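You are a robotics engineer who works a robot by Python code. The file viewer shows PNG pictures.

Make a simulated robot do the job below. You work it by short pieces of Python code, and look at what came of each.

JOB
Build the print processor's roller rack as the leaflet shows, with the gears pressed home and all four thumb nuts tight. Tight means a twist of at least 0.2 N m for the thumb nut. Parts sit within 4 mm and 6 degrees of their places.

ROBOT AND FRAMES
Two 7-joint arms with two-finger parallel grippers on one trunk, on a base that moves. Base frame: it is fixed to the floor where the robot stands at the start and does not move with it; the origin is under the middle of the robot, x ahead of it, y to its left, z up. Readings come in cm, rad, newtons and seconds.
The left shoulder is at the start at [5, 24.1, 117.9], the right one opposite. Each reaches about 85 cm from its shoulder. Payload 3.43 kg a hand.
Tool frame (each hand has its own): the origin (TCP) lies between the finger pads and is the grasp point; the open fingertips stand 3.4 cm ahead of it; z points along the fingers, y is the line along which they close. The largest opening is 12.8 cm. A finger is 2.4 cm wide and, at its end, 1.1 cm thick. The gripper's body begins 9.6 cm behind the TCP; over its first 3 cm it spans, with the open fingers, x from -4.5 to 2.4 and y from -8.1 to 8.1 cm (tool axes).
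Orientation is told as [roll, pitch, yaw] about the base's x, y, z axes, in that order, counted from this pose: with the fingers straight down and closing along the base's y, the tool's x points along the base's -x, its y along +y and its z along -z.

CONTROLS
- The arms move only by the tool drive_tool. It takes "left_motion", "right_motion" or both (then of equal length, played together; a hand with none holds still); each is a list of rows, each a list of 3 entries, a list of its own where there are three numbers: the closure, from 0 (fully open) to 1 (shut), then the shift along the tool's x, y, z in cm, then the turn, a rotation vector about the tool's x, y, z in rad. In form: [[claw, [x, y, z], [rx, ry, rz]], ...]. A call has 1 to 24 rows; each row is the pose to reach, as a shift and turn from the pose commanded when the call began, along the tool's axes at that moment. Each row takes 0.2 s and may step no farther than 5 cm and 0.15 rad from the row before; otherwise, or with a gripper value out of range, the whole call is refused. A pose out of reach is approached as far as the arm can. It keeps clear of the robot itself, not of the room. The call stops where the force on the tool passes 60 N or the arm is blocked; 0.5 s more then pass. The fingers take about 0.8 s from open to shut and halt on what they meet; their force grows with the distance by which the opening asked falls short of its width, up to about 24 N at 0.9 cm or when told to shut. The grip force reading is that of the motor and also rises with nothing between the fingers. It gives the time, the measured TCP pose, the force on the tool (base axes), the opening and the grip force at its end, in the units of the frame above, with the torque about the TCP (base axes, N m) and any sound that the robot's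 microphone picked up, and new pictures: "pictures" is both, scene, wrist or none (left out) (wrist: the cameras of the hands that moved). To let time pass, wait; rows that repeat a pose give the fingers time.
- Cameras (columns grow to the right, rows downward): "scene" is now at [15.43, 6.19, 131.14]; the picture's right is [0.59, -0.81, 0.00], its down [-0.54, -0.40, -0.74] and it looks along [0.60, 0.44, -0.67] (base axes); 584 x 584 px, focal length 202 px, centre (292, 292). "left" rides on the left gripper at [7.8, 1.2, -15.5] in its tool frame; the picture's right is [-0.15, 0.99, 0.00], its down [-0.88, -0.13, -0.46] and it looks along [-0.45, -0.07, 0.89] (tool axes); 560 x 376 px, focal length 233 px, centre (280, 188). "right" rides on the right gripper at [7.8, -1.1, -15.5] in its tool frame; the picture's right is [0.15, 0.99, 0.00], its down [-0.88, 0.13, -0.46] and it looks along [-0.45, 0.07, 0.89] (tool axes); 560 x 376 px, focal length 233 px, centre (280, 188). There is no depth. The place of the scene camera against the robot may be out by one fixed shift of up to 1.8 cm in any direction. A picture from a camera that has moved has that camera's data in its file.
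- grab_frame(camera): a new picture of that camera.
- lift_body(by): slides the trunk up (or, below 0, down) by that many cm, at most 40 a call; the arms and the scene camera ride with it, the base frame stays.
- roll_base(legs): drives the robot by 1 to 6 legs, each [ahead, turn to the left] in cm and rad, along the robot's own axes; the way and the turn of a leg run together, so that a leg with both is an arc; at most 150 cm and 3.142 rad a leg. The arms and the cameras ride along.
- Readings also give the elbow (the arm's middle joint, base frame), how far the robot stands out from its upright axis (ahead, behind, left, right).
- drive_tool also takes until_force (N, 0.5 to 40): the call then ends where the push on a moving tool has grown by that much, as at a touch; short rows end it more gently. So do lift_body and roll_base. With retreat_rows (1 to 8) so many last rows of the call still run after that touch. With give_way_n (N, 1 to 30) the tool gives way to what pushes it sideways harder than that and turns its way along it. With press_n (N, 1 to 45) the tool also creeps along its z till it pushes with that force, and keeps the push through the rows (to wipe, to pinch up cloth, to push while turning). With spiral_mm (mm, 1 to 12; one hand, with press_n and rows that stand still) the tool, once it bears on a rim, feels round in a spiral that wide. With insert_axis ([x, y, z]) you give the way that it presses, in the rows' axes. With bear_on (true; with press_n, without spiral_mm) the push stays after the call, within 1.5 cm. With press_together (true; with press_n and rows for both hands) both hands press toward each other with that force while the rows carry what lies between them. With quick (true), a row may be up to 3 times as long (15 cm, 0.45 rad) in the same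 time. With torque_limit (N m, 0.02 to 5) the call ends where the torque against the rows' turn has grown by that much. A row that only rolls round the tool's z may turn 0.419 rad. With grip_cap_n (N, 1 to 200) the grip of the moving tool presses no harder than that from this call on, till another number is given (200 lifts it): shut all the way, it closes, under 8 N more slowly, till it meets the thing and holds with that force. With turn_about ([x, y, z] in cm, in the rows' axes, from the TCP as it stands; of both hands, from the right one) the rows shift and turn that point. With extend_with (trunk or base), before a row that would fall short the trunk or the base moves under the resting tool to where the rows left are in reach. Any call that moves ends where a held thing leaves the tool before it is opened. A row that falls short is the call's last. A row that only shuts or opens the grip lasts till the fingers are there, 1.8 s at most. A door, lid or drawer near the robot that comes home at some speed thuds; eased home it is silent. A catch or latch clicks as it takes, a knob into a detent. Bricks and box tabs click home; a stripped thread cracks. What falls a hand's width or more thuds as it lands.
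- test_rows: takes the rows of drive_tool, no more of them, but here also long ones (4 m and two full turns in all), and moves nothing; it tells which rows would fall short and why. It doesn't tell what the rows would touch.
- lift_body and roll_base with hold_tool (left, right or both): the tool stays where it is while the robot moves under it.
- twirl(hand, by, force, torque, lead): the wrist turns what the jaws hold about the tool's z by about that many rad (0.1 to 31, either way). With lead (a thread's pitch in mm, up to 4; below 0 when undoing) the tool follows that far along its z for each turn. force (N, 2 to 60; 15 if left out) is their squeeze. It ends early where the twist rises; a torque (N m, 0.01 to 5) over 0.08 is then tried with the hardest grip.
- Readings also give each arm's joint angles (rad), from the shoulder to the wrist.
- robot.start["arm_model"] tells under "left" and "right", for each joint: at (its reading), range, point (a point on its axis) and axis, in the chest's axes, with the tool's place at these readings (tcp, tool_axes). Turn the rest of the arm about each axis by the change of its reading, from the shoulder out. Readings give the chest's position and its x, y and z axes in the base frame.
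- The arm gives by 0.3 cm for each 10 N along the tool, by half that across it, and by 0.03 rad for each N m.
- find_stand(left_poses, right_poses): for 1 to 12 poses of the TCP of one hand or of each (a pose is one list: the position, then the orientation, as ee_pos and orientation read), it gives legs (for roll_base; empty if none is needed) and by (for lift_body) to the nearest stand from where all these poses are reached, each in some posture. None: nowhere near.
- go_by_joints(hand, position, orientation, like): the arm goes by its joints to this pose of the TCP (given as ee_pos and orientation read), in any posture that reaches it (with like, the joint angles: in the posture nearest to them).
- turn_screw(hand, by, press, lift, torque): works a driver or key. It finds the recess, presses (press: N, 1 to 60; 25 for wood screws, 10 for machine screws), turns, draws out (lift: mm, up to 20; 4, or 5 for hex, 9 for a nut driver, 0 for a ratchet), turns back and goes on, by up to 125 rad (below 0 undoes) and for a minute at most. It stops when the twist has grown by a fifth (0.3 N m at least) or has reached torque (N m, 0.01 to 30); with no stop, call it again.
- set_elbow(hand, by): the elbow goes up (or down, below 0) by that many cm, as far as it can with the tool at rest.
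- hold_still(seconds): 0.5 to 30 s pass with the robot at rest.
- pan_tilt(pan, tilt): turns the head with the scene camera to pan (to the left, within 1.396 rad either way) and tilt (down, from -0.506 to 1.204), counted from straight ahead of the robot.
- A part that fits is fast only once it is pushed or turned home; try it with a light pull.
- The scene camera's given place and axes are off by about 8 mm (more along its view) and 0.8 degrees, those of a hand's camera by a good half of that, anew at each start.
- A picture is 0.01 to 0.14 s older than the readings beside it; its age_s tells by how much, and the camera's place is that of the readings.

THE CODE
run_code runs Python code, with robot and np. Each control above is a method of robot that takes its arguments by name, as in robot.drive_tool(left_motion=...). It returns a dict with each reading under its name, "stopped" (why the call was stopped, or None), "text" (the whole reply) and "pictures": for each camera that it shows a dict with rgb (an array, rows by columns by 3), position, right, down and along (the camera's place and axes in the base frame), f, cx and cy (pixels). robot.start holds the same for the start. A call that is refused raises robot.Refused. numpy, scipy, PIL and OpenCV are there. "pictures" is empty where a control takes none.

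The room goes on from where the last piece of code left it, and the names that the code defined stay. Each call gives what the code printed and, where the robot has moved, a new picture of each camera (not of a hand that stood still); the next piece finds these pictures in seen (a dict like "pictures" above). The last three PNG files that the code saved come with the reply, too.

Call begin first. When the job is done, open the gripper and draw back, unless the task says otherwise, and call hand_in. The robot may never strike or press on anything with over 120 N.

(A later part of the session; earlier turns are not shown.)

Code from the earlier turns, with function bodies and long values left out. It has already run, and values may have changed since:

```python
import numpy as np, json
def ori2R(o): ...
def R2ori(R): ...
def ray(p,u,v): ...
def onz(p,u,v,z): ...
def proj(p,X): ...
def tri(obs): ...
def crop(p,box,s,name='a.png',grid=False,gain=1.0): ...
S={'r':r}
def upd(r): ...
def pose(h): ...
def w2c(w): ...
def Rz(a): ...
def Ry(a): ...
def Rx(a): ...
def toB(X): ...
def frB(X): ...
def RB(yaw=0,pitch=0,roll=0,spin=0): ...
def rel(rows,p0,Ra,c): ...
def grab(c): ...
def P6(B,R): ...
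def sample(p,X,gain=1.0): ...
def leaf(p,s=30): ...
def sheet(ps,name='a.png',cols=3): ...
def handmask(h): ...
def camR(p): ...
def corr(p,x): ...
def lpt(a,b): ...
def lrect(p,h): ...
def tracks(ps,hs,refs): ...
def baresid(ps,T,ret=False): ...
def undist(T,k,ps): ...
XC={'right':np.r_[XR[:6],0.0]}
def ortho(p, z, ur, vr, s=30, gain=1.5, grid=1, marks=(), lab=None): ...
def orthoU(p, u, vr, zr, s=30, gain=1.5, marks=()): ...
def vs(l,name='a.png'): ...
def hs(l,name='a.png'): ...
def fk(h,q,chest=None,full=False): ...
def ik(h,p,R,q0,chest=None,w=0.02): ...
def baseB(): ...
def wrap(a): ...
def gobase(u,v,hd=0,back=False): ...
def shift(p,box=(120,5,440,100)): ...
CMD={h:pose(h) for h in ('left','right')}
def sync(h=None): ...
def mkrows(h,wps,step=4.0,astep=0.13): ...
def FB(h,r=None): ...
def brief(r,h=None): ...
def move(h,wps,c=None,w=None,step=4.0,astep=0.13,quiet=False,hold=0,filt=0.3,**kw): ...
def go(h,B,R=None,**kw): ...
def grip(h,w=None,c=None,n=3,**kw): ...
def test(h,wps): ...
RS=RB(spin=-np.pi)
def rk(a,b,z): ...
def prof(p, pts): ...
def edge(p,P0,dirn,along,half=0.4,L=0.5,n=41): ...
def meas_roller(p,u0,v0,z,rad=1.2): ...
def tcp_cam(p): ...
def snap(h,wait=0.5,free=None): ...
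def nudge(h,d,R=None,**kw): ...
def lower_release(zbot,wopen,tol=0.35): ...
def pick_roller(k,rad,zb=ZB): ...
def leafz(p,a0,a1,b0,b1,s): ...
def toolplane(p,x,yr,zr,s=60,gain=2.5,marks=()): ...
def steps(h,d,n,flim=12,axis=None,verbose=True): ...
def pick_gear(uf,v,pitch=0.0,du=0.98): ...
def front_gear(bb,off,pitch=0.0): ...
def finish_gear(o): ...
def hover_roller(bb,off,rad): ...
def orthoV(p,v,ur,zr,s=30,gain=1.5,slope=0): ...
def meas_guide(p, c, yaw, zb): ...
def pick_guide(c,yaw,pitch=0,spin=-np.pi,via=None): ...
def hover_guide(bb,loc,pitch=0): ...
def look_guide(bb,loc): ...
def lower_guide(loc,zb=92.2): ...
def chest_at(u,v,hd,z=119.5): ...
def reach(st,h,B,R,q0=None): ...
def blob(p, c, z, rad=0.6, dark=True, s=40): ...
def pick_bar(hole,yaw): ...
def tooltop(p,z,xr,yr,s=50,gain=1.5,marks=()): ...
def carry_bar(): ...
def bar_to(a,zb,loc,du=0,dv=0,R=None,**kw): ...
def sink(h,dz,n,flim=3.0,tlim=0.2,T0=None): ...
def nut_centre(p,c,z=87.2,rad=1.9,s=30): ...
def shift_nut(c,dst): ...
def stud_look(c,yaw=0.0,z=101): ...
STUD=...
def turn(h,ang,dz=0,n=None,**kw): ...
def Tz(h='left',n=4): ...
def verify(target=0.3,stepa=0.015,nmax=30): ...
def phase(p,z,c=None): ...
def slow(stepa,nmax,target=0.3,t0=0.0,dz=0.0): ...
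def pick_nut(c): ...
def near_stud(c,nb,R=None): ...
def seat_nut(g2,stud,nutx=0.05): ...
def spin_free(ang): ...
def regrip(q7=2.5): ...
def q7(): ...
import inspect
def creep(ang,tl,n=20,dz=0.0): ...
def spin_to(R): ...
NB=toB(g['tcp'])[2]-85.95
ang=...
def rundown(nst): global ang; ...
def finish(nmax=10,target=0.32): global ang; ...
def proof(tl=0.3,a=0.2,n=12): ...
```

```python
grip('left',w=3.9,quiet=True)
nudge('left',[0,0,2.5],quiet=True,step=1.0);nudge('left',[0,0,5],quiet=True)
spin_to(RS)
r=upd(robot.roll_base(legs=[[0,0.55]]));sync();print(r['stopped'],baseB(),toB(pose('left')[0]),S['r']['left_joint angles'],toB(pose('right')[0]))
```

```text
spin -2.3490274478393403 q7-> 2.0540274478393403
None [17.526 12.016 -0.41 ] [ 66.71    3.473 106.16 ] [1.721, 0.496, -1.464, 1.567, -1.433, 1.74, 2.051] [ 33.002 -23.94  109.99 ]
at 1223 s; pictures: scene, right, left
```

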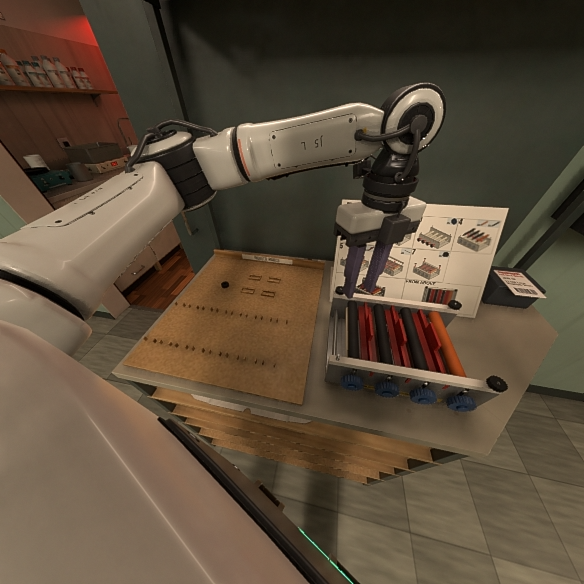

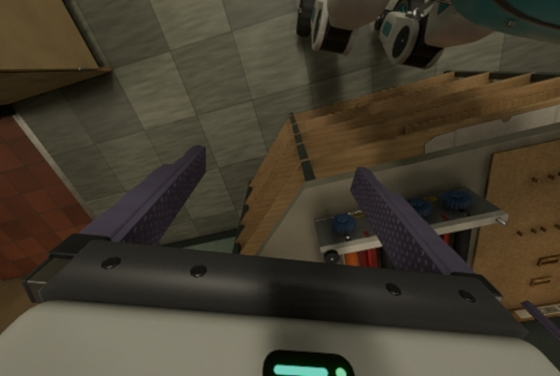

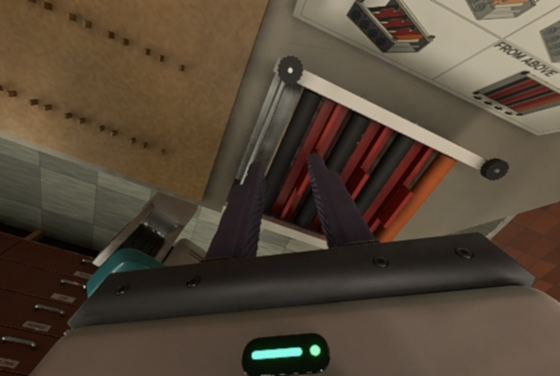

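```python
ok=test('left',[(frB([68,8,106]),RS),(frB([76,25,105]),RS),(frB([80,43,104]),RS),(frB([80,43,89.5]),RS)]);print(ok)
if ok is True:
    move('left',[(frB([68,8,106]),RS),(frB([76,25,105]),RS),(frB([80,43,104]),RS)],w=3.8,quiet=True)
    print(S['r']['left_joint angles'])
    go('left',[80,43,95],RS,quiet=True)
    g=snap('left');print(toB(g['tcp']),S['r']['left_joint angles'],toB(S['r']['left_elbow']))
    print(blob(g,(80,43),87.2,rad=0.65))
    hs([ortho(g,87.2,(77,83),(40,46),90,2,marks=[(80,43)])])
```

```text
True
[1.656, 1.293, -1.426, 1.365, -1.593, 1.801, 0.482]
[79.904 43.012 95.06 ] [1.47, 1.312, -1.48, 1.393, -1.597, 1.562, 0.489] [ 52.52   55.079 119.16 ]
(array([79.9  , 42.996]), np.float64(0.5977481469994743))
at 1228 s; pictures: scene, left, a.png
```

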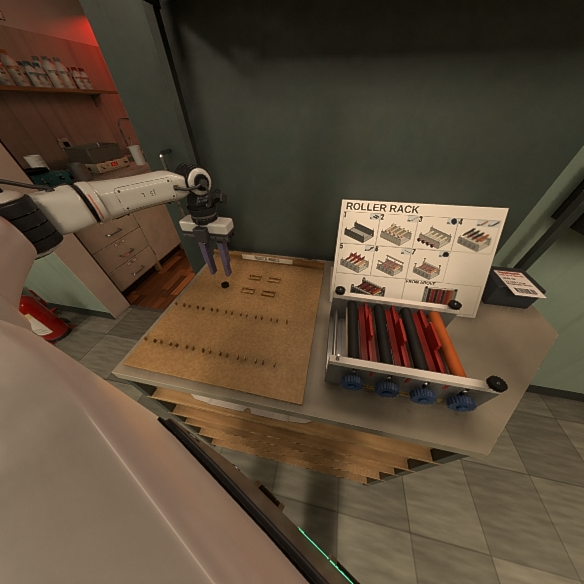

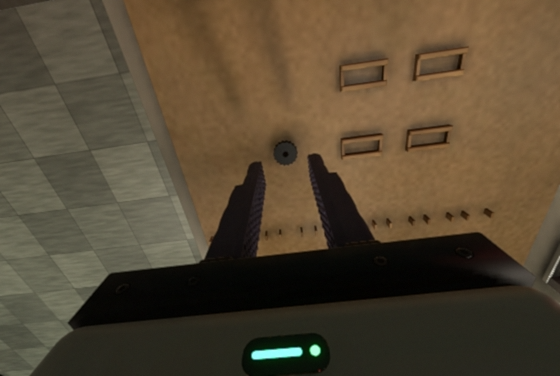

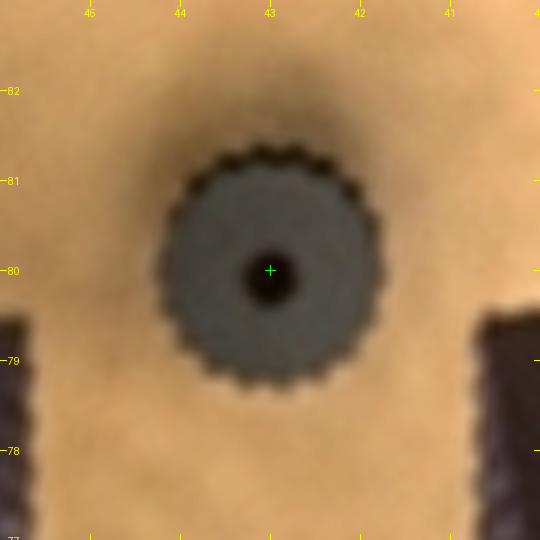

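```python
NB=pick_nut((79.92,43.0))
c=STUD['FL']
ok=test('left',[(frB([70,20,104]),RS),(frB([c[0]-3,c[1],104]),RS),(frB([c[0]-3,c[1],100.5]),RS),(frB([c[0],c[1],98.5]),RS)]);print(ok)
if ok is True:
    go('left',[70,20,104],RS,quiet=True)
    g2=near_stud(c,NB)
```

```text
hole [79.883 42.974] 0.6063397715326599 tcp [79.991 43.023 89.658]
t=1233.4 stop=None
 left: B=[79.833 42.993 89.43 ] cmd=[79.814 42.965 89.539] o=[ 0.003  0.    -3.144] F=[ 0.2 -0.1  0.2] T=[0.01 0.03 0.02] w=2.49 gf=23.7 q7=0.476
NB 3.563182491695244 [1.34, 1.297, -1.503, 1.37, -1.599, 1.408, 0.476]
True
tcp [ 52.07    6.148 100.588] [1.555, 0.536, -1.426, 2.131, -1.51, 1.691, 2.002]
at 1241 s; pictures: scene, left, a.png
```

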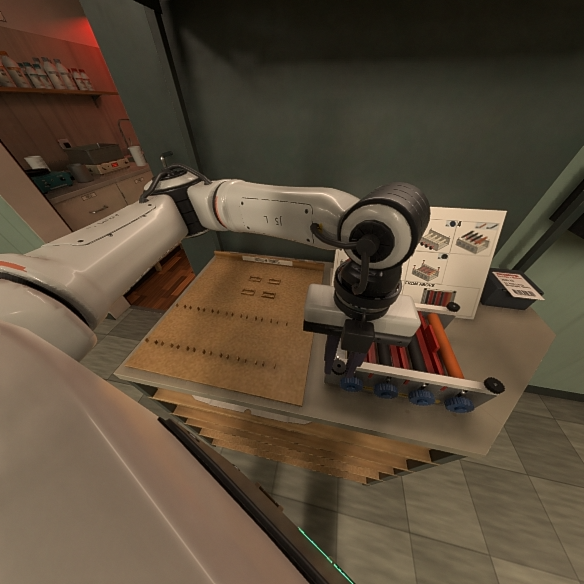

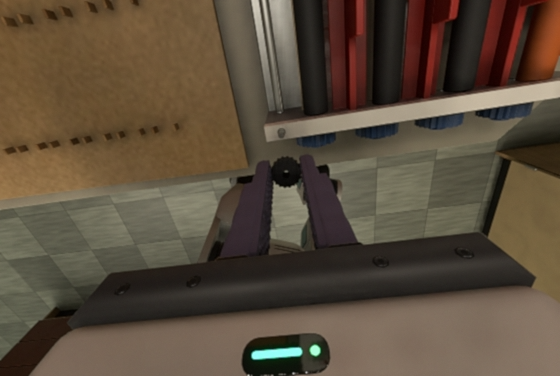

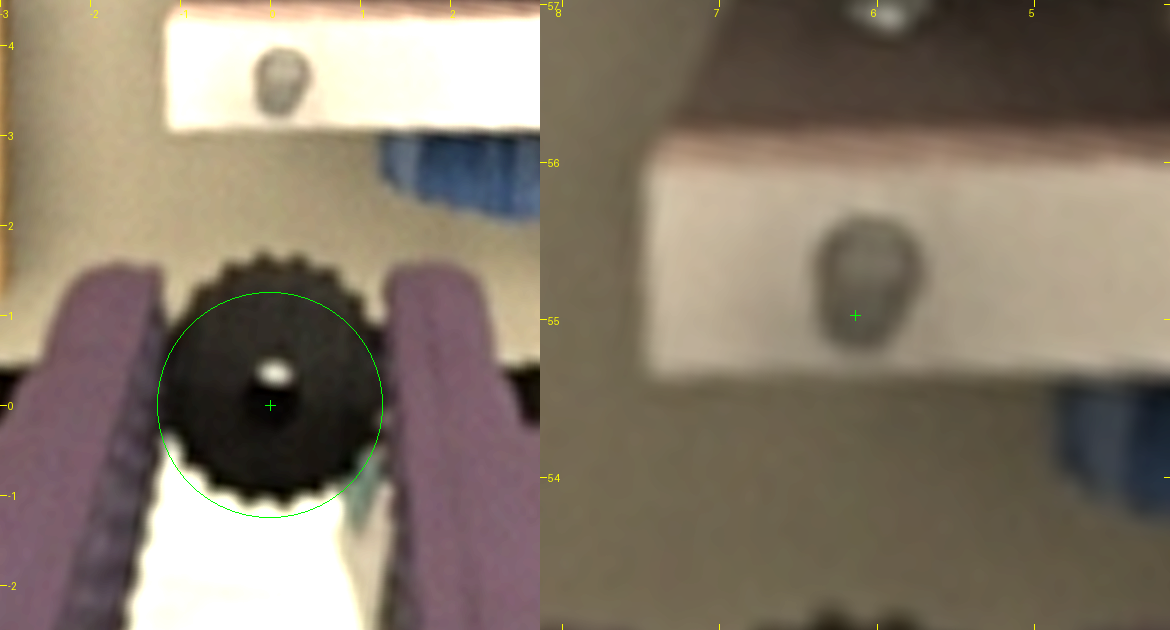

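```python
z=seat_nut(g2,(55.06,6.12),nutx=0.14)
print(toB(CMD['left'][0]))
gb=snap('left')
hs([tooltop(p,NB-1.25,(-2,2),(-2,2),110,2.5,marks=[(0,0)]) for p in (g2,gb)])
```

```text
0 cmd z 100.10 at [ 54.967   6.14  100.08 ] F [ 0.3 -0.1 -0.2] T [ 0.01 -0.03 -0.02] []
1 cmd z 99.92 at [54.977  6.168 99.93 ] F [-0.4 -0.1  0.3] T [ 0.02 -0.02  0.02] []
2 cmd z 99.74 at [54.999  6.171 99.59 ] F [ 0.   0.1 -0.1] T [-0.   -0.01  0.  ] []
3 cmd z 99.56 at [54.892  6.168 99.56 ] F [-0.1  0.3 -0.5] T [-0.   -0.01 -0.02] []
4 cmd z 99.38 at [54.963  6.131 99.38 ] F [ 0.  -0.   0.2] T [ 0.01 -0.   -0.01] []
5 cmd z 99.20 at [54.936  6.173 99.22 ] F [ 0.  -0.1  0. ] T [-0.02 -0.   -0.02] []
6 cmd z 99.02 at [54.958  6.09  99.02 ] F [-0.6 -0.4  0.4] T [-0.    0.05  0.04] []
7 cmd z 98.84 at [54.958  6.09  99.02 ] F [-0.2  0.1  4.6] T [0.04 0.   0.01] []
nut bottom 95.45681750830475
[54.929  6.099 98.843]
at 1248 s; pictures: scene, left, a.png
```

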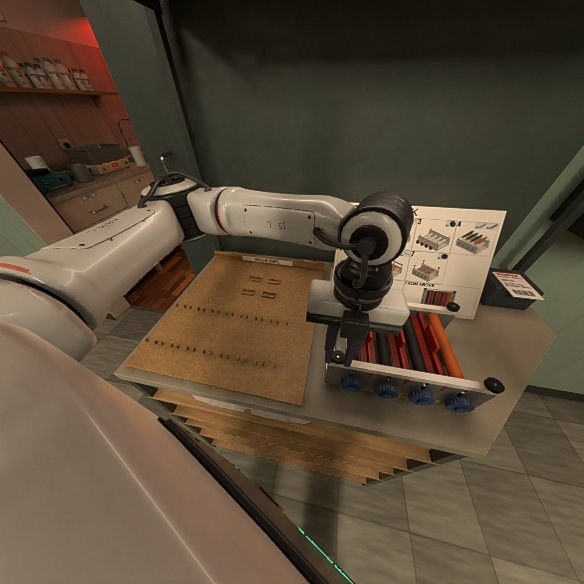

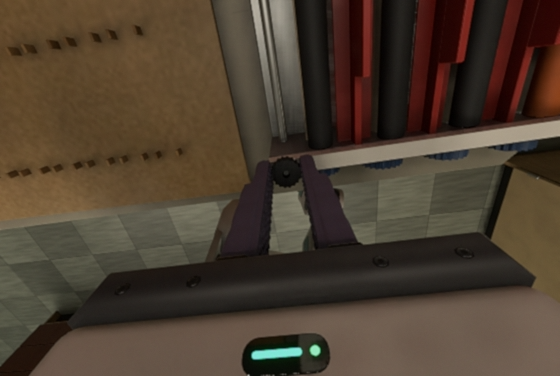

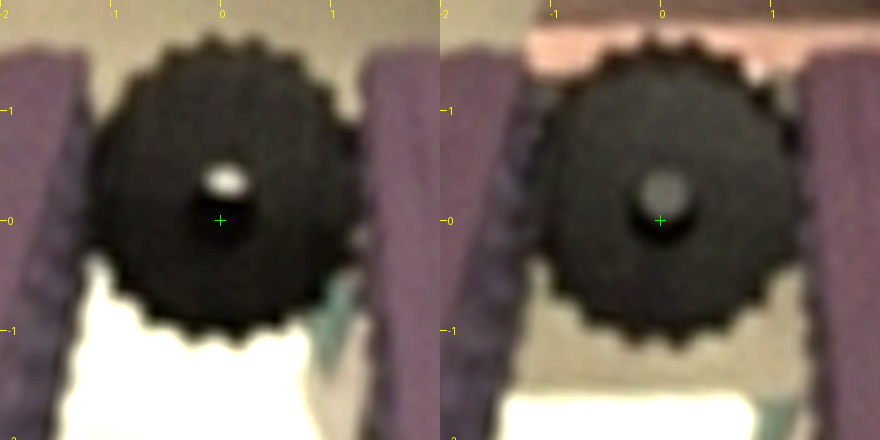

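```python
ang=0
off=np.array([0.13,0,0])
for i in range(4):
    R0=CMD['left'][1].copy()
    r=turn('left',1.0,dz=0.016,torque_limit=0.2,turn_about=list(off));ang+=1
    if r['stopped'] or np.linalg.norm(FB('left'))>12 or any('reach' in k for k in r): break
    p,R=CMD['left'];CMD['left']=(p+(R0-R)@off,R)
print(toB(CMD['left'][0]))
```

```text
turn 1.0 cmd z 98.83 at [55.125  6.305 98.99 ] F [-1.4  1.   6.7] T [0.   0.04 0.06] w 2.49 q7 0.902  []
turn 1.0 cmd z 98.81 at [55.153  6.295 98.93 ] F [-0.1  0.2  6.7] T [0.06 0.03 0.01] w 2.49 q7 -0.099  []
turn 1.0 cmd z 98.80 at [55.233  6.083 98.89 ] F [-0.   0.2  5.9] T [ 0.03 -0.01  0.01] w 2.49 q7 -1.108  []
turn 1.0 cmd z 98.78 at [55.158  5.94  98.94 ] F [-0.3 -0.2  6.8] T [-0.07  0.06  0.  ] w 2.49 q7 -2.105  []
[55.143  6.    98.779]
at 1255 s; pictures: scene, left
```

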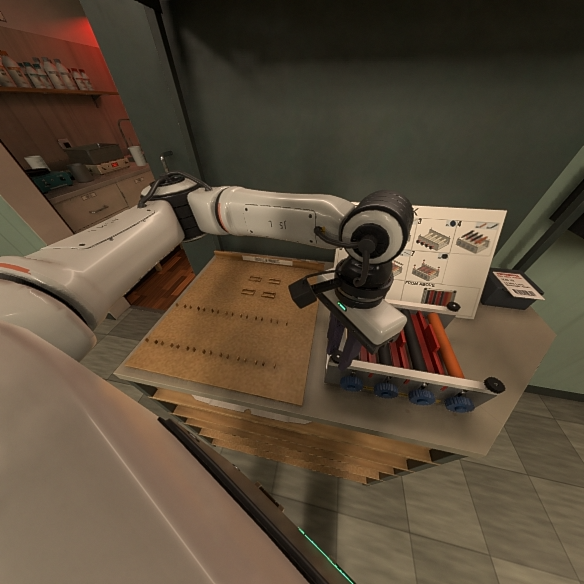

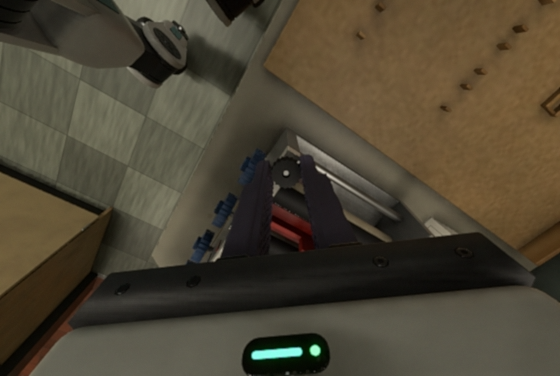

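```python
nudge('left',[0,0,0.22],quiet=True,filt=0,hold=2);print(toB(pose('left')[0]),FB('left').round(1))
grip('left',w=3.7,quiet=True)
b=toB(CMD['left'][0]);nudge('left',[55.06-b[0],6.11-b[1],0],quiet=True,filt=0,hold=1)
if rundown(3): rundown(2)
```

```text
[55.158  5.94  98.94 ] [-0.1 -0.3  1.6]
regrip w 2.47 [0.  0.1 0.1] [55.107  6.087 98.92 ]
turn 2.5 cmd z 98.96 at [55.121  6.125 98.92 ] F [-0.6 -2.1  0.4] T [-0.14 -0.01 -0.01] w 2.47 q7 -0.005  []
turn 2.5 cmd z 98.92 at [55.15   6.146 98.78 ] F [-1.  -0.3 -0. ] T [-0.02 -0.02 -0.02] w 2.46 q7 -2.499  []
regrip w 2.5 [-0.2  0.1 -0.1] [55.164  6.183 98.85 ]
turn 2.5 cmd z 98.88 at [55.055  6.064 98.74 ] F [ 0.2 -0.5  0. ] T [-0.01  0.   -0.04] w 2.5 q7 -0.005  []
turn 2.5 cmd z 98.84 at [55.05   6.162 98.86 ] F [-0.5 -0.1 -0.1] T [ 0.    0.01 -0.03] w 2.5 q7 -2.505  []
regrip w 2.34 [ 0.2  0.2 -0.1] [55.105  6.195 98.64 ]
turn 2.5 cmd z 98.80 at [55.009  6.082 98.73 ] F [ 0.7 -3.3  0.1] T [0.01 0.28 0.01] w 2.34 q7 -0.002  []
turn 2.5 cmd z 98.76 at [55.07   6.102 98.73 ] F [-0.8 -0.3  0.4] T [-0.02 -0.    0.03] w 2.34 q7 -2.496  []
ang 19.0
regrip w 2.46 [-0.1 -0.2 -0.2] [55.078  6.066 98.72 ]
turn 2.5 cmd z 98.72 at [55.078  6.066 98.68 ] F [ 0.2  0.4 -0.1] T [-0.03  0.   -0.02] w 2.46 q7 0.0  []
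turn 2.5 cmd z 98.68 at [55.132  6.068 98.69 ] F [-0.3 -0.3 -0.1] T [-0.03  0.01  0.  ] w 2.46 q7 -2.501  []
regrip w 2.44 [ 0.1 -0.7  0.1] [55.135  6.077 98.66 ]
turn 2.5 cmd z 98.65 at [55.141  6.064 98.65 ] F [ 0.4 -0.3  0.2] T [-0.07 -0.02 -0.07] w 2.45 q7 1.143 stopped in row 6 (left hand): the torque grew by the amount asked; the commanded pose is now the measured one []
ang 25.366
at 1307 s; pictures: scene, left
```

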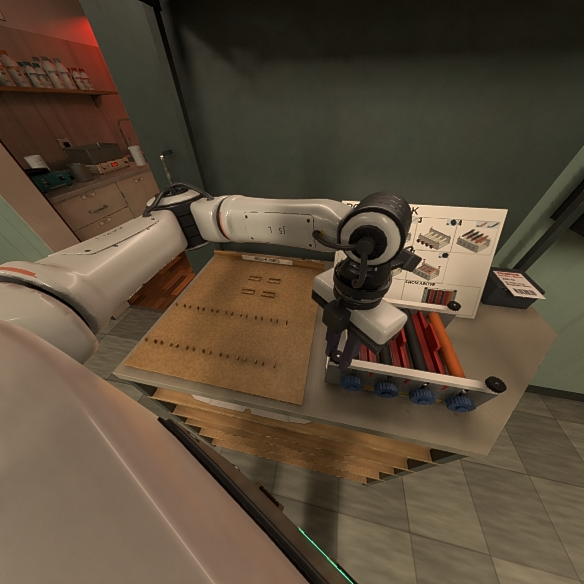

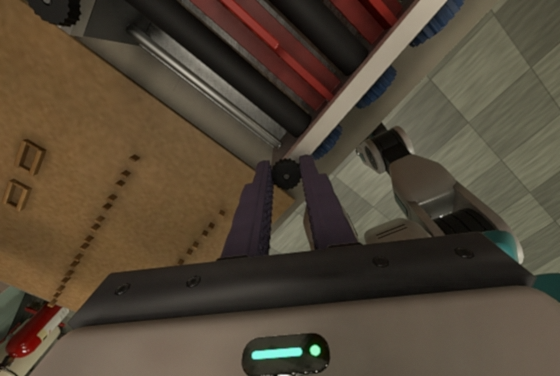

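```python
finish(9,target=0.30)
proof(0.3)
```

```text
ph (np.float64(0.15), -0.049)
dq 0.147 Tend [-0.03, 0.03, 0.14] F [ 0.2 -0.2 -0.5] w 2.45 None [] q7 1.0
   ang 25.51 steady [0.11, 0.02]
dq 0.145 Tend [-0.01, -0.01, 0.19] F [-0.5 -0.   0.4] w 2.45 None [] q7 0.852
   ang 25.66 steady [0.06, 0.05]
dq 0.144 Tend [0.02, 0.03, 0.21] F [-0.5  1.  -0.1] w 2.45 None [] q7 0.702
   ang 25.80 steady [0.07, 0.07]
dq 0.144 Tend [-0.02, 0.01, 0.21] F [-0.5  0.8 -0.1] w 2.45 None [] q7 0.552
   ang 25.95 steady [0.09, 0.08]
dq 0.145 Tend [0.01, 0.0, 0.2] F [-0.3 -0.5  0.6] w 2.45 None [] q7 0.401
   ang 26.09 steady [0.1, 0.11]
dq 0.138 Tend [0.0, 0.0, 0.24] F [-0.2 -0.6  0.6] w 2.45 None [] q7 0.258
   ang 26.23 steady [0.13, 0.12]
dq 0.145 Tend [0.0, 0.0, 0.27] F [-0.2  0.7  0.6] w 2.45 None [] q7 0.106
   ang 26.37 steady [0.1, 0.06]
dq 0.143 Tend [0.02, 0.01, 0.12] F [-0.2 -0.2 -0.1] w 2.45 None [] q7 -0.044
   ang 26.52 steady [0.13, 0.1]
dq 0.141 Tend [-0.02, 0.01, 0.21] F [-0.3  0.2  0.6] w 2.45 None [] q7 -0.192
   ang 26.66 steady [0.2, 0.1]
ph (np.float64(0.31), -0.038)
T open -0.01 gripped -0.00 w 2.45
dq 0.014 Tend [-0.03, 0.01, -0.07] F [ 0.2 -0.1 -0.7] w 2.45 stopped in row 3 (left hand): the torque grew by the amount asked; the commanded pose is now the measured one [] q7 -0.215
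ph (np.float64(0.36), -0.053) (np.float64(0.11), -0.068)
at 1346 s; pictures: scene, left, a.png
```

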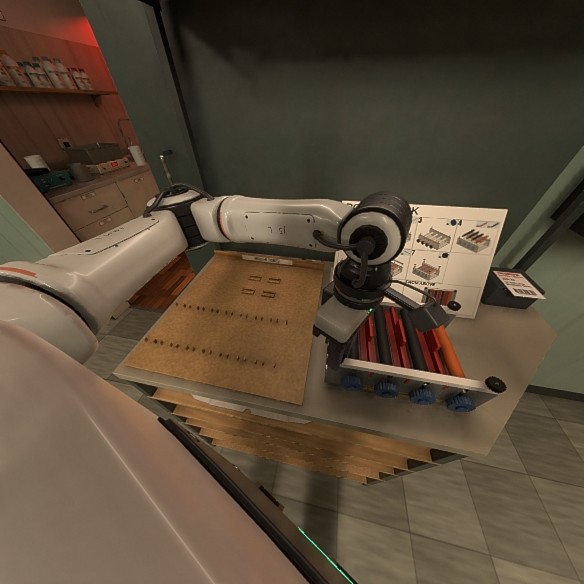

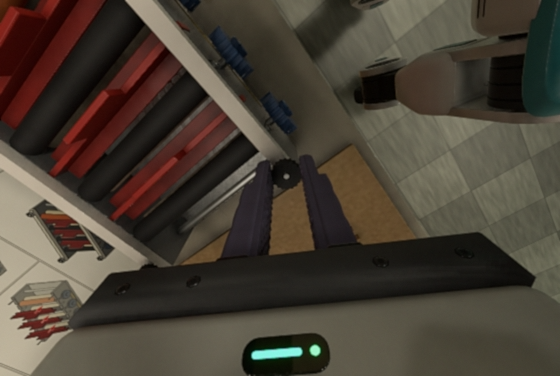

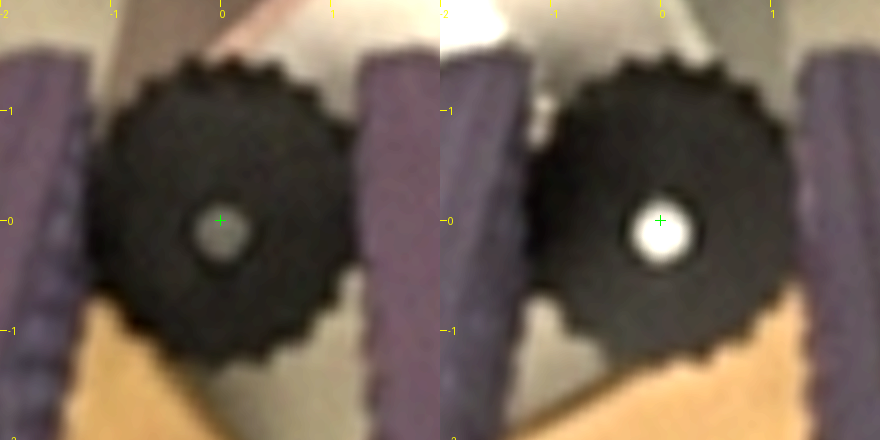

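```python
grip('left',w=3.9,quiet=True)
nudge('left',[0,0,2.5],quiet=True,step=1.0);nudge('left',[0,0,4],quiet=True)
spin_to(RS)
print(test('left',[(frB([74.1,6.1,105]),RS),(frB([74.1,6.1,98.6]),RS)]))
go('left',[74.1,6.1,105],RS,quiet=True);go('left',[74.1,6.1,101],RS,quiet=True,step=2)
g=snap('left');print(toB(g['tcp']),S['r']['left_joint angles'])
hs([ortho(g,96.35,(71.5,77),(3,9),90,2,marks=[(74.1,6.1)])])
```

```text
spin -1.6072128230207992 q7-> 1.392212823020799
True
!! off by [ 1.009 -9.272 -0.07 ]
!! off by [ 4.629 -0.582 -0.03 ]
[ 78.197   3.935 100.973] [1.639, 0.403, -1.543, 1.096, -1.543, 1.635, 0.606]
at 1354 s; pictures: scene, left, a.png
```

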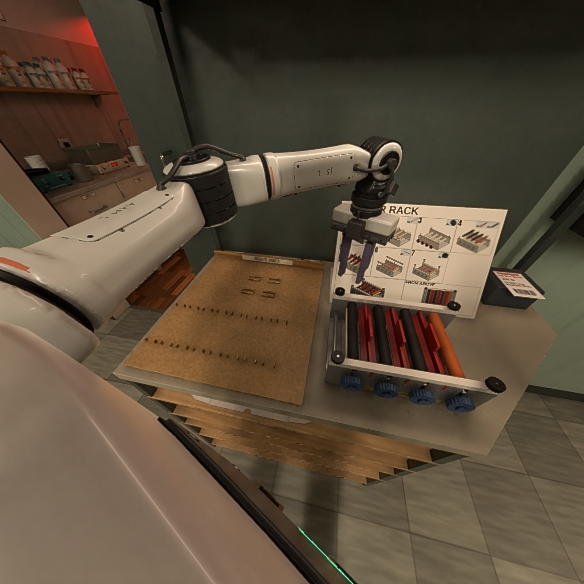

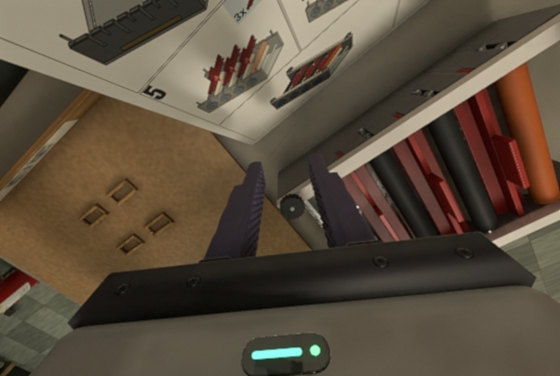

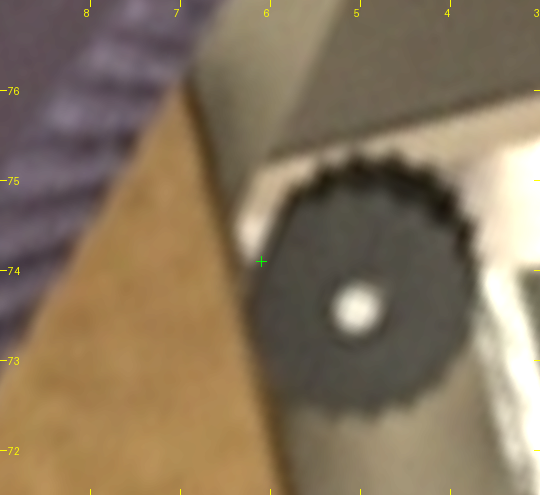

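```python
print(S['r']['text'])
print(CMD['left'][0],pose('left')[0])
print(np.round(CMD['left'][1],3));print(np.round(pose('left')[1],3));print(np.round(RS,3))
print(np.round(g['Rt'],3), g['right'],g['down'],g['along'])
print(seen['left']['right'],seen['left']['down'],seen['left']['along'],seen['left']['position'])
```

```text
time_s: 1354.2
left_ee_pos: [71.8, 31.21, 100.99]
left_orientation: [0.005, 0.01, 3.005]
left_wrist_force: [1.0, 0.3, 0.4]
left_mean force: [-0.18, 0.21, 0.22]
left_torque: [0.0, 0.01, -0.01]
left_gripper_width: 3.93
left_gripper_force: 0.1
left_joint angles: [1.639, 0.403, -1.543, 1.096, -1.543, 1.635, 0.606]
left_elbow: [48.03, 49.86, 122.21]
right_ee_pos: [39.42, -10.85, 110.02]
right_orientation: [0.0, -0.002, -0.036]
right_wrist_force: [0.1, -0.6, 0.7]
right_mean force: [0.42, 0.32, 0.4]
right_torque: [0.03, -0.01, 0.02]
right_gripper_width: 12.81
right_gripper_force: 0.0
right_joint angles: [1.564, 1.196, -0.984, 2.36, -1.14, 1.967, -1.899]
right_elbow: [27.87, -35.77, 121.14]
trunk travel left (down, up): [-37.3, 2.9]
robot x, y, heading: [12.17, 17.41, -0.05]
stands out: [68.5, 28.0, 40.8, 59.0]
chest position: [12.44, 17.28, 120.19]
chest axes: [[0.9989, -0.0465, 0.0], [0.0465, 0.9989, 0.0], [0.0, 0.0, 1.0]]
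head pan, tilt: [0.6, 0.749]
stops so far: 2
[ 71.83  31.23 100.97] [ 71.8   31.21 100.99]
[[ 0.935  0.354  0.009]
 [ 0.354 -0.935 -0.005]
 [ 0.006  0.008 -1.   ]]
[[ 0.934  0.356  0.009]
 [ 0.356 -0.934 -0.005]
 [ 0.006  0.008 -1.   ]]
[[ 0.936  0.352  0.   ]
 [ 0.352 -0.936  0.   ]
 [ 0.     0.    -1.   ]]
[[ 0.994  0.113  0.009]
 [ 0.113 -0.994 -0.005]
 [ 0.009  0.006 -1.   ]] [-0.033 -0.999  0.   ] [-0.898  0.03   0.439] [-0.438  0.014 -0.899]
[-0.282 -0.96   0.002] [-0.859  0.253  0.446] [-0.428  0.124 -0.895] [ 79.14  29.05 116.54]
at 1354 s; pictures: none, as the robot has not moved
```

```python
print(np.round(R0,3))
R0=np.diag([-1.,1.,-1.])
print(np.round(pose('left')[1],3))
p=robot.grab_frame(camera='left')['pictures']['left'];print(np.round(tcp_cam(corr(dict(p,hand='left'),XC['left']))[1],3))
print(np.round(RB(spin=-np.pi),3))
sync()
names=set()
for f in [v for v in list(globals().values()) if inspect.isfunction(v)]:
    names|=set(f.__code__.co_names)
print([n for n in ['off','b','c','t','h','d','g','g2','ga','gb','pa','pb','pc','pd','zt','ok','z','r','p','R','ang','i','f'] if n in names])
```

```text
[[-0.877 -0.48   0.   ]
 [-0.48   0.877 -0.001]
 [ 0.    -0.001 -1.   ]]
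[[ 0.991 -0.136  0.009]
 [-0.136 -0.991 -0.006]
 [ 0.01   0.005 -1.   ]]
[[ 0.99  -0.138  0.01 ]
 [-0.138 -0.99  -0.005]
 [ 0.01   0.003 -1.   ]]
[[ 0.936  0.352  0.   ]
 [ 0.352 -0.936  0.   ]
 [ 0.     0.    -1.   ]]
['ang']
at 1354 s; pictures: none, as the robot has not moved
```

```python
nudge('left',[0,0,2],quiet=True)
go('left',[74.1,6.1,103],RS,quiet=True,step=2);go('left',[74.1,6.1,101],RS,quiet=True,step=2)
g=snap('left');print(toB(g['tcp']),S['r']['left_joint angles'],FB('left').round(1))
hs([ortho(g,96.35,(71.5,77),(3,9),90,2,marks=[(74.1,6.1)])])
```

```text
[ 74.125   6.071 101.026] [1.655, 0.527, -1.564, 1.367, -1.511, 1.635, 1.241] [ 0.2 -0.4  0.1]
at 1357 s; pictures: scene, left, a.png
```

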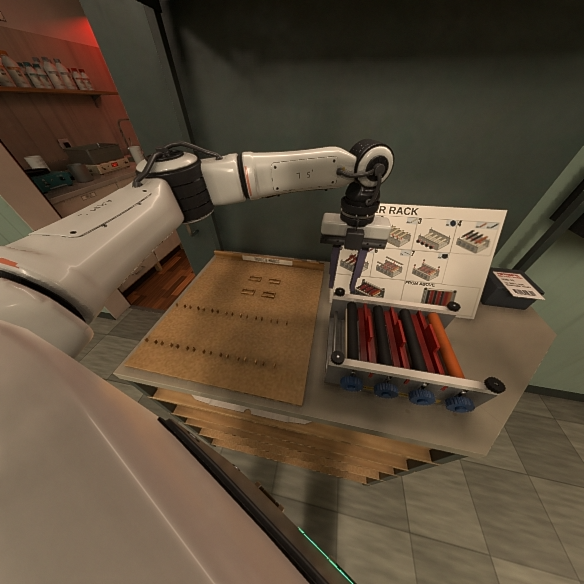

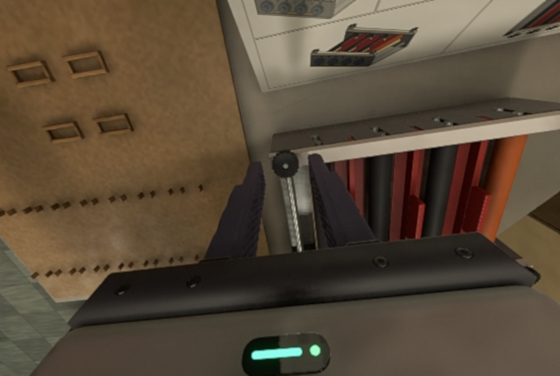

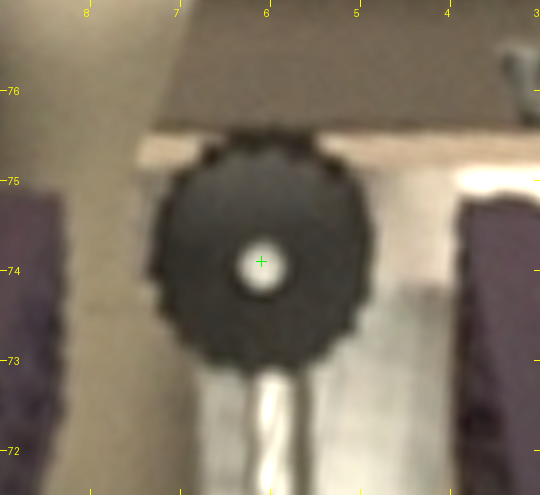

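```python
r=go('left',[74.1,6.1,98.68],RS,quiet=True,step=0.6,until_force=4);print(r['stopped'],toB(pose('left')[0]))
proof(0.3)
grip('left',w=3.9,quiet=True)
nudge('left',[0,0,2.5],quiet=True,step=1.0);nudge('left',[0,0,4],quiet=True)
print(test('left',[(frB([74.05,-20.86,105]),RS),(frB([74.05,-20.86,98.6]),RS)]))
```

```text
None [74.176  6.219 98.61 ]
T open -0.02 gripped 0.01 w 2.42
dq 0.143 Tend [-0.01, 0.03, -0.04] F [0.2 0.3 0.3] w 2.33 stopped in row 10 (left hand): the torque grew by the amount asked; the commanded pose is now the measured one [] q7 1.11
ph (np.float64(0.29), -0.071) (np.float64(0.12), -0.05)
left hand would fall short: row 1, 2 (row 1: the arm is stretched; short by 9.4 cm and 0.052 rad; no clear posture reaches the last pose from here; it does with the base 20.0 cm ahead and 0.0 to the left; it does with the tool turned by [-0.209, -0.471, 0.0] rad about the base axes; with extend_with the robot looks for a place from which the rows are in reach)
False
at 1370 s; pictures: scene, left
```

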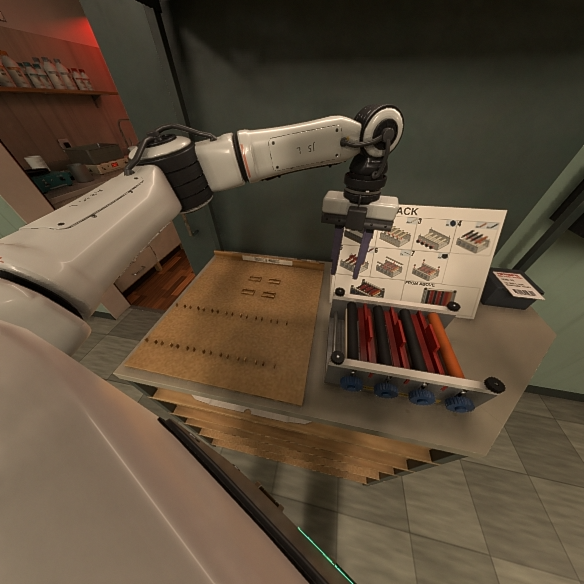

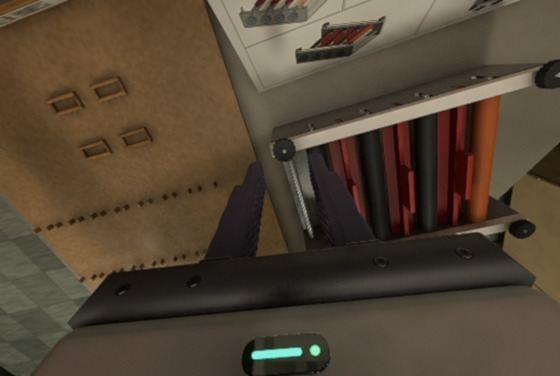

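```python
go('left',[74.1,6.1,101],None,quiet=True,step=2)
r=go('left',[74.1,6.1,98.68],None,quiet=True,step=0.6,until_force=4);print(r['stopped'],toB(pose('left')[0]))
proof(0.3)
r=creep(0.2,0.35,n=12)
```

```text
None [74.08   6.051 98.67 ]
T open -0.01 gripped -0.01 w 2.35
dq 0.016 Tend [0.01, 0.0, -0.07] F [1.3 1.  0.6] w 2.35 stopped in row 3 (left hand): the torque grew by the amount asked; the commanded pose is now the measured one [] q7 1.101
ph (np.float64(0.21), -0.105) (np.float64(0.14), -0.009)
dq 0.161 Tend [-0.01, 0.02, -0.09] F [-0.5  0.6 -0.4] w 2.35 stopped in row 12 (left hand): the torque grew by the amount asked; the commanded pose is now the measured one [] q7 0.942
at 1383 s; pictures: scene, left
```

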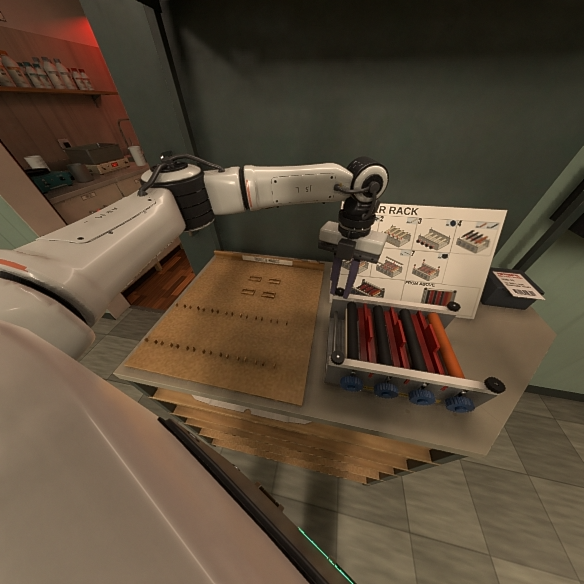

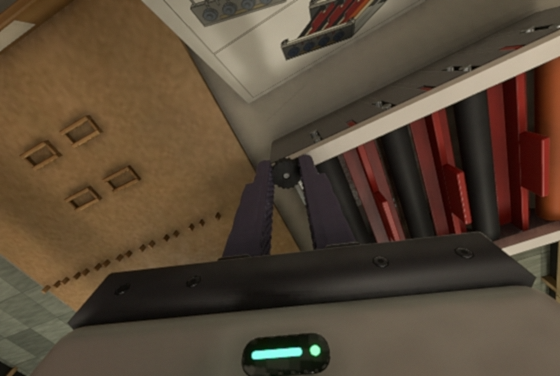

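```python
def leave():
    grip('left',w=3.9,quiet=True)
    nudge('left',[0,0,2.5],quiet=True,step=1.0);nudge('left',[0,0,4],quiet=True)
def onto(cc):
    go('left',[cc[0],cc[1],105],RS,quiet=True);go('left',[cc[0],cc[1],101],RS,quiet=True,step=2)
    gg=snap('left');tt=toB(gg['tcp']);print(tt,S['r']['left_joint angles'])
    assert np.linalg.norm(tt[:2]-np.array(cc))<0.35
    hs([ortho(gg,96.35,(cc[0]-2.5,cc[0]+2.5),(cc[1]-3,cc[1]+3),90,2,marks=[cc])])
leave()
onto((55.08,6.11))
```

```text
[ 55.049   6.063 100.956] [1.663, 0.576, -1.532, 2.053, -1.459, 1.609, 1.885]
at 1389 s; pictures: scene, left, a.png
```

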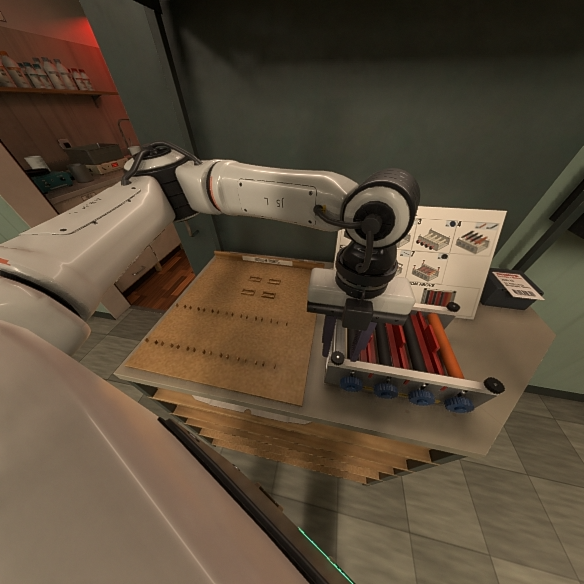

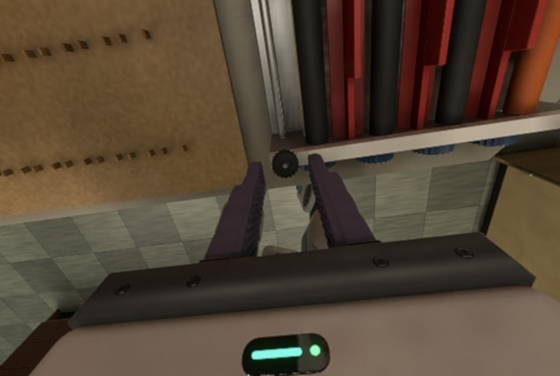

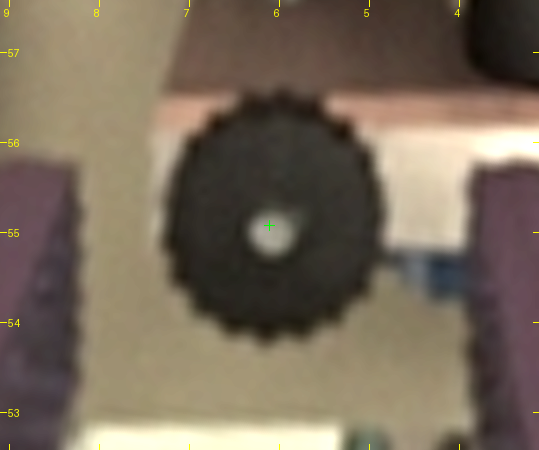

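```python
r=go('left',[55.08,6.1,98.68],RS,quiet=True,step=0.6,until_force=4);print(r['stopped'],toB(pose('left')[0]))
proof(0.38,a=0.4,n=22)
leave()
go('left',[64,3,106],RS,quiet=True)
r=upd(robot.roll_base(legs=[[0,-0.55]]));sync();print(r['stopped'],baseB(),toB(pose('left')[0]),S['r']['left_joint angles'],toB(pose('right')[0]))
```

```text
None [55.178  6.05  98.64 ]
T open -0.01 gripped -0.01 w 2.5
dq 0.382 Tend [0.14, 0.02, 0.24] F [ 0.2 -0.5 -0.4] w 2.31 None [] q7 1.51
ph (np.float64(0.18), -0.049) (np.float64(0.19), -0.019)
None [17.79  12.035 -0.95 ] [ 52.766 -19.776 105.97 ] [1.744, 0.492, -1.508, 1.656, -1.405, 1.702, 1.59] [ 11.941 -26.837 109.96 ]
at 1409 s; pictures: scene, right, left
```

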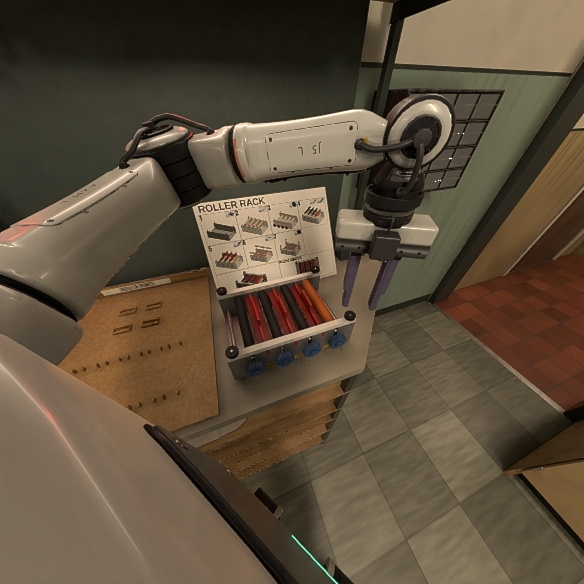

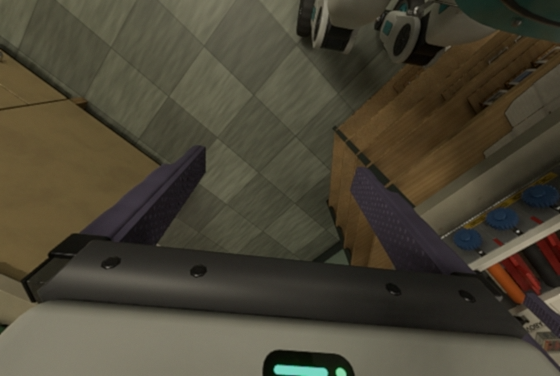

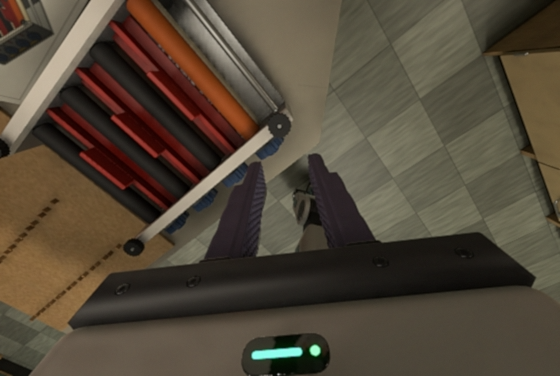

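```python
onto((55.06,-20.88))
```

```text
[ 54.96  -20.926 100.973] [1.672, 0.506, -1.576, 1.604, -1.478, 1.613, 2.053]
at 1412 s; pictures: scene, left, a.png
```

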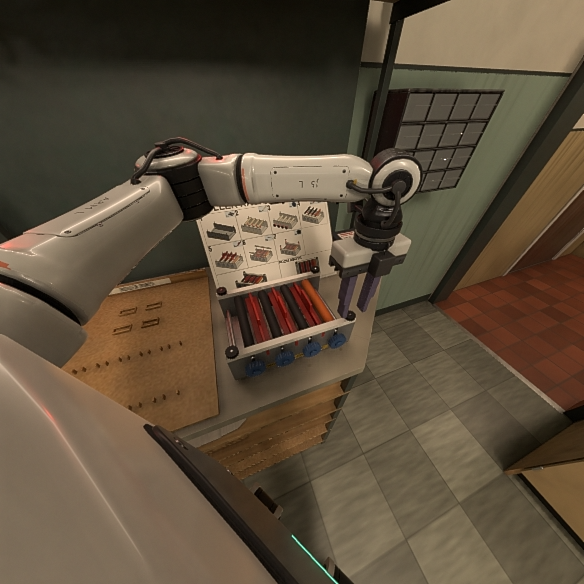

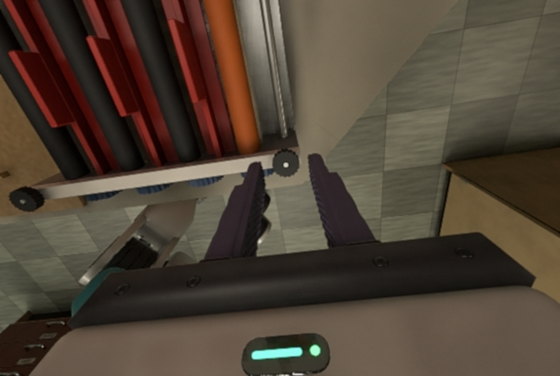

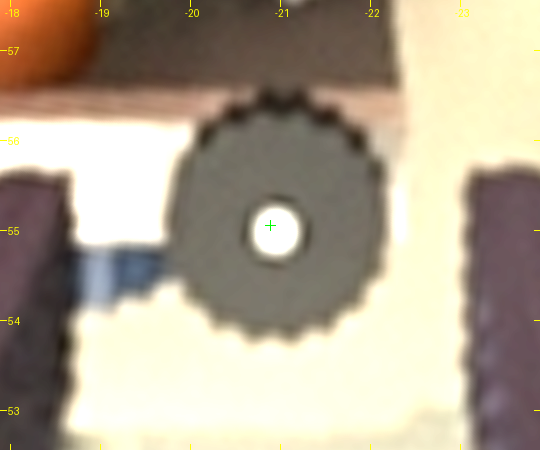

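```python
r=go('left',[55.06,-20.92,98.68],RS,quiet=True,step=0.6,until_force=4);print(r['stopped'],toB(pose('left')[0]))
proof(0.38,a=0.4,n=22)
proof(0.3)
leave()
print(test('left',[(frB([74.05,-20.86,105]),RS),(frB([74.05,-20.86,98.6]),RS)]))
onto((74.06,-20.88))
```

```text
None [ 55.022 -21.02   98.74 ]
T open 0.01 gripped -0.02 w 2.48
dq 0.389 Tend [0.05, 0.04, 0.08] F [ 0.8  3.3 -1. ] w 2.41 None [] q7 1.665
ph (np.float64(0.19), 0.025) (np.float64(0.12), -0.112)
T open -0.01 gripped -0.01 w 2.43
dq 0.190 Tend [0.04, 0.0, -0.09] F [ 0.3  0.6 -0.4] w 2.34 stopped in row 12 (left hand): the torque grew by the amount asked; the commanded pose is now the measured one [] q7 1.473
ph (np.float64(0.04), -0.081) (np.float64(0.33), -0.073)
True
[ 74.105 -20.866 100.955] [1.646, 0.585, -1.569, 1.077, -1.539, 1.637, 1.452]
at 1441 s; pictures: scene, left, a.png
```

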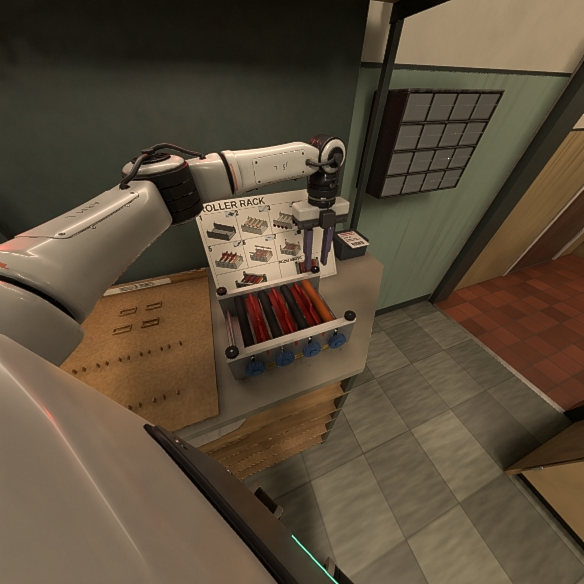

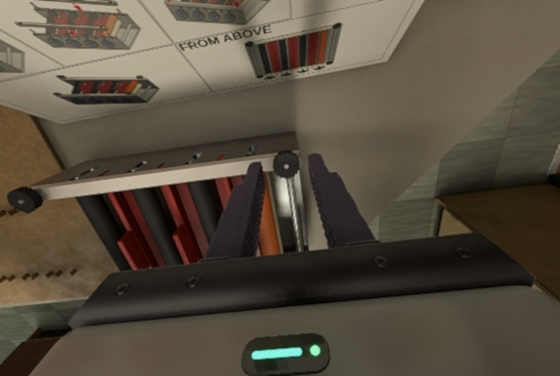

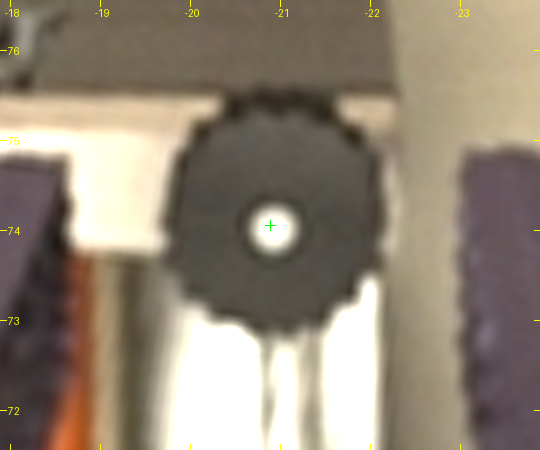

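```python
r=go('left',[74.06,-20.9,98.68],RS,quiet=True,step=0.6,until_force=4);print(r['stopped'],toB(pose('left')[0]))
proof(0.3,a=0.3,n=18)
proof(0.3,a=0.15,n=9)
```

```text
None [ 74.004 -20.835  98.64 ]
T open 0.01 gripped 0.05 w 2.39
dq 0.023 Tend [0.01, 0.01, -0.09] F [ 1.   0.4 -0.1] w 2.4 stopped in row 3 (left hand): the torque grew by the amount asked; the commanded pose is now the measured one [] q7 1.436
ph (np.float64(0.67), 0.021) (np.float64(0.55), -0.033)
T open -0.01 gripped 0.02 w 2.41
dq 0.016 Tend [0.01, -0.01, -0.03] F [-0.2 -0.   0. ] w 2.41 stopped in row 3 (left hand): the torque grew by the amount asked; the commanded pose is now the measured one [] q7 1.424
ph (np.float64(0.49), -0.037) (np.float64(0.5), -0.054)
at 1456 s; pictures: scene, left
```

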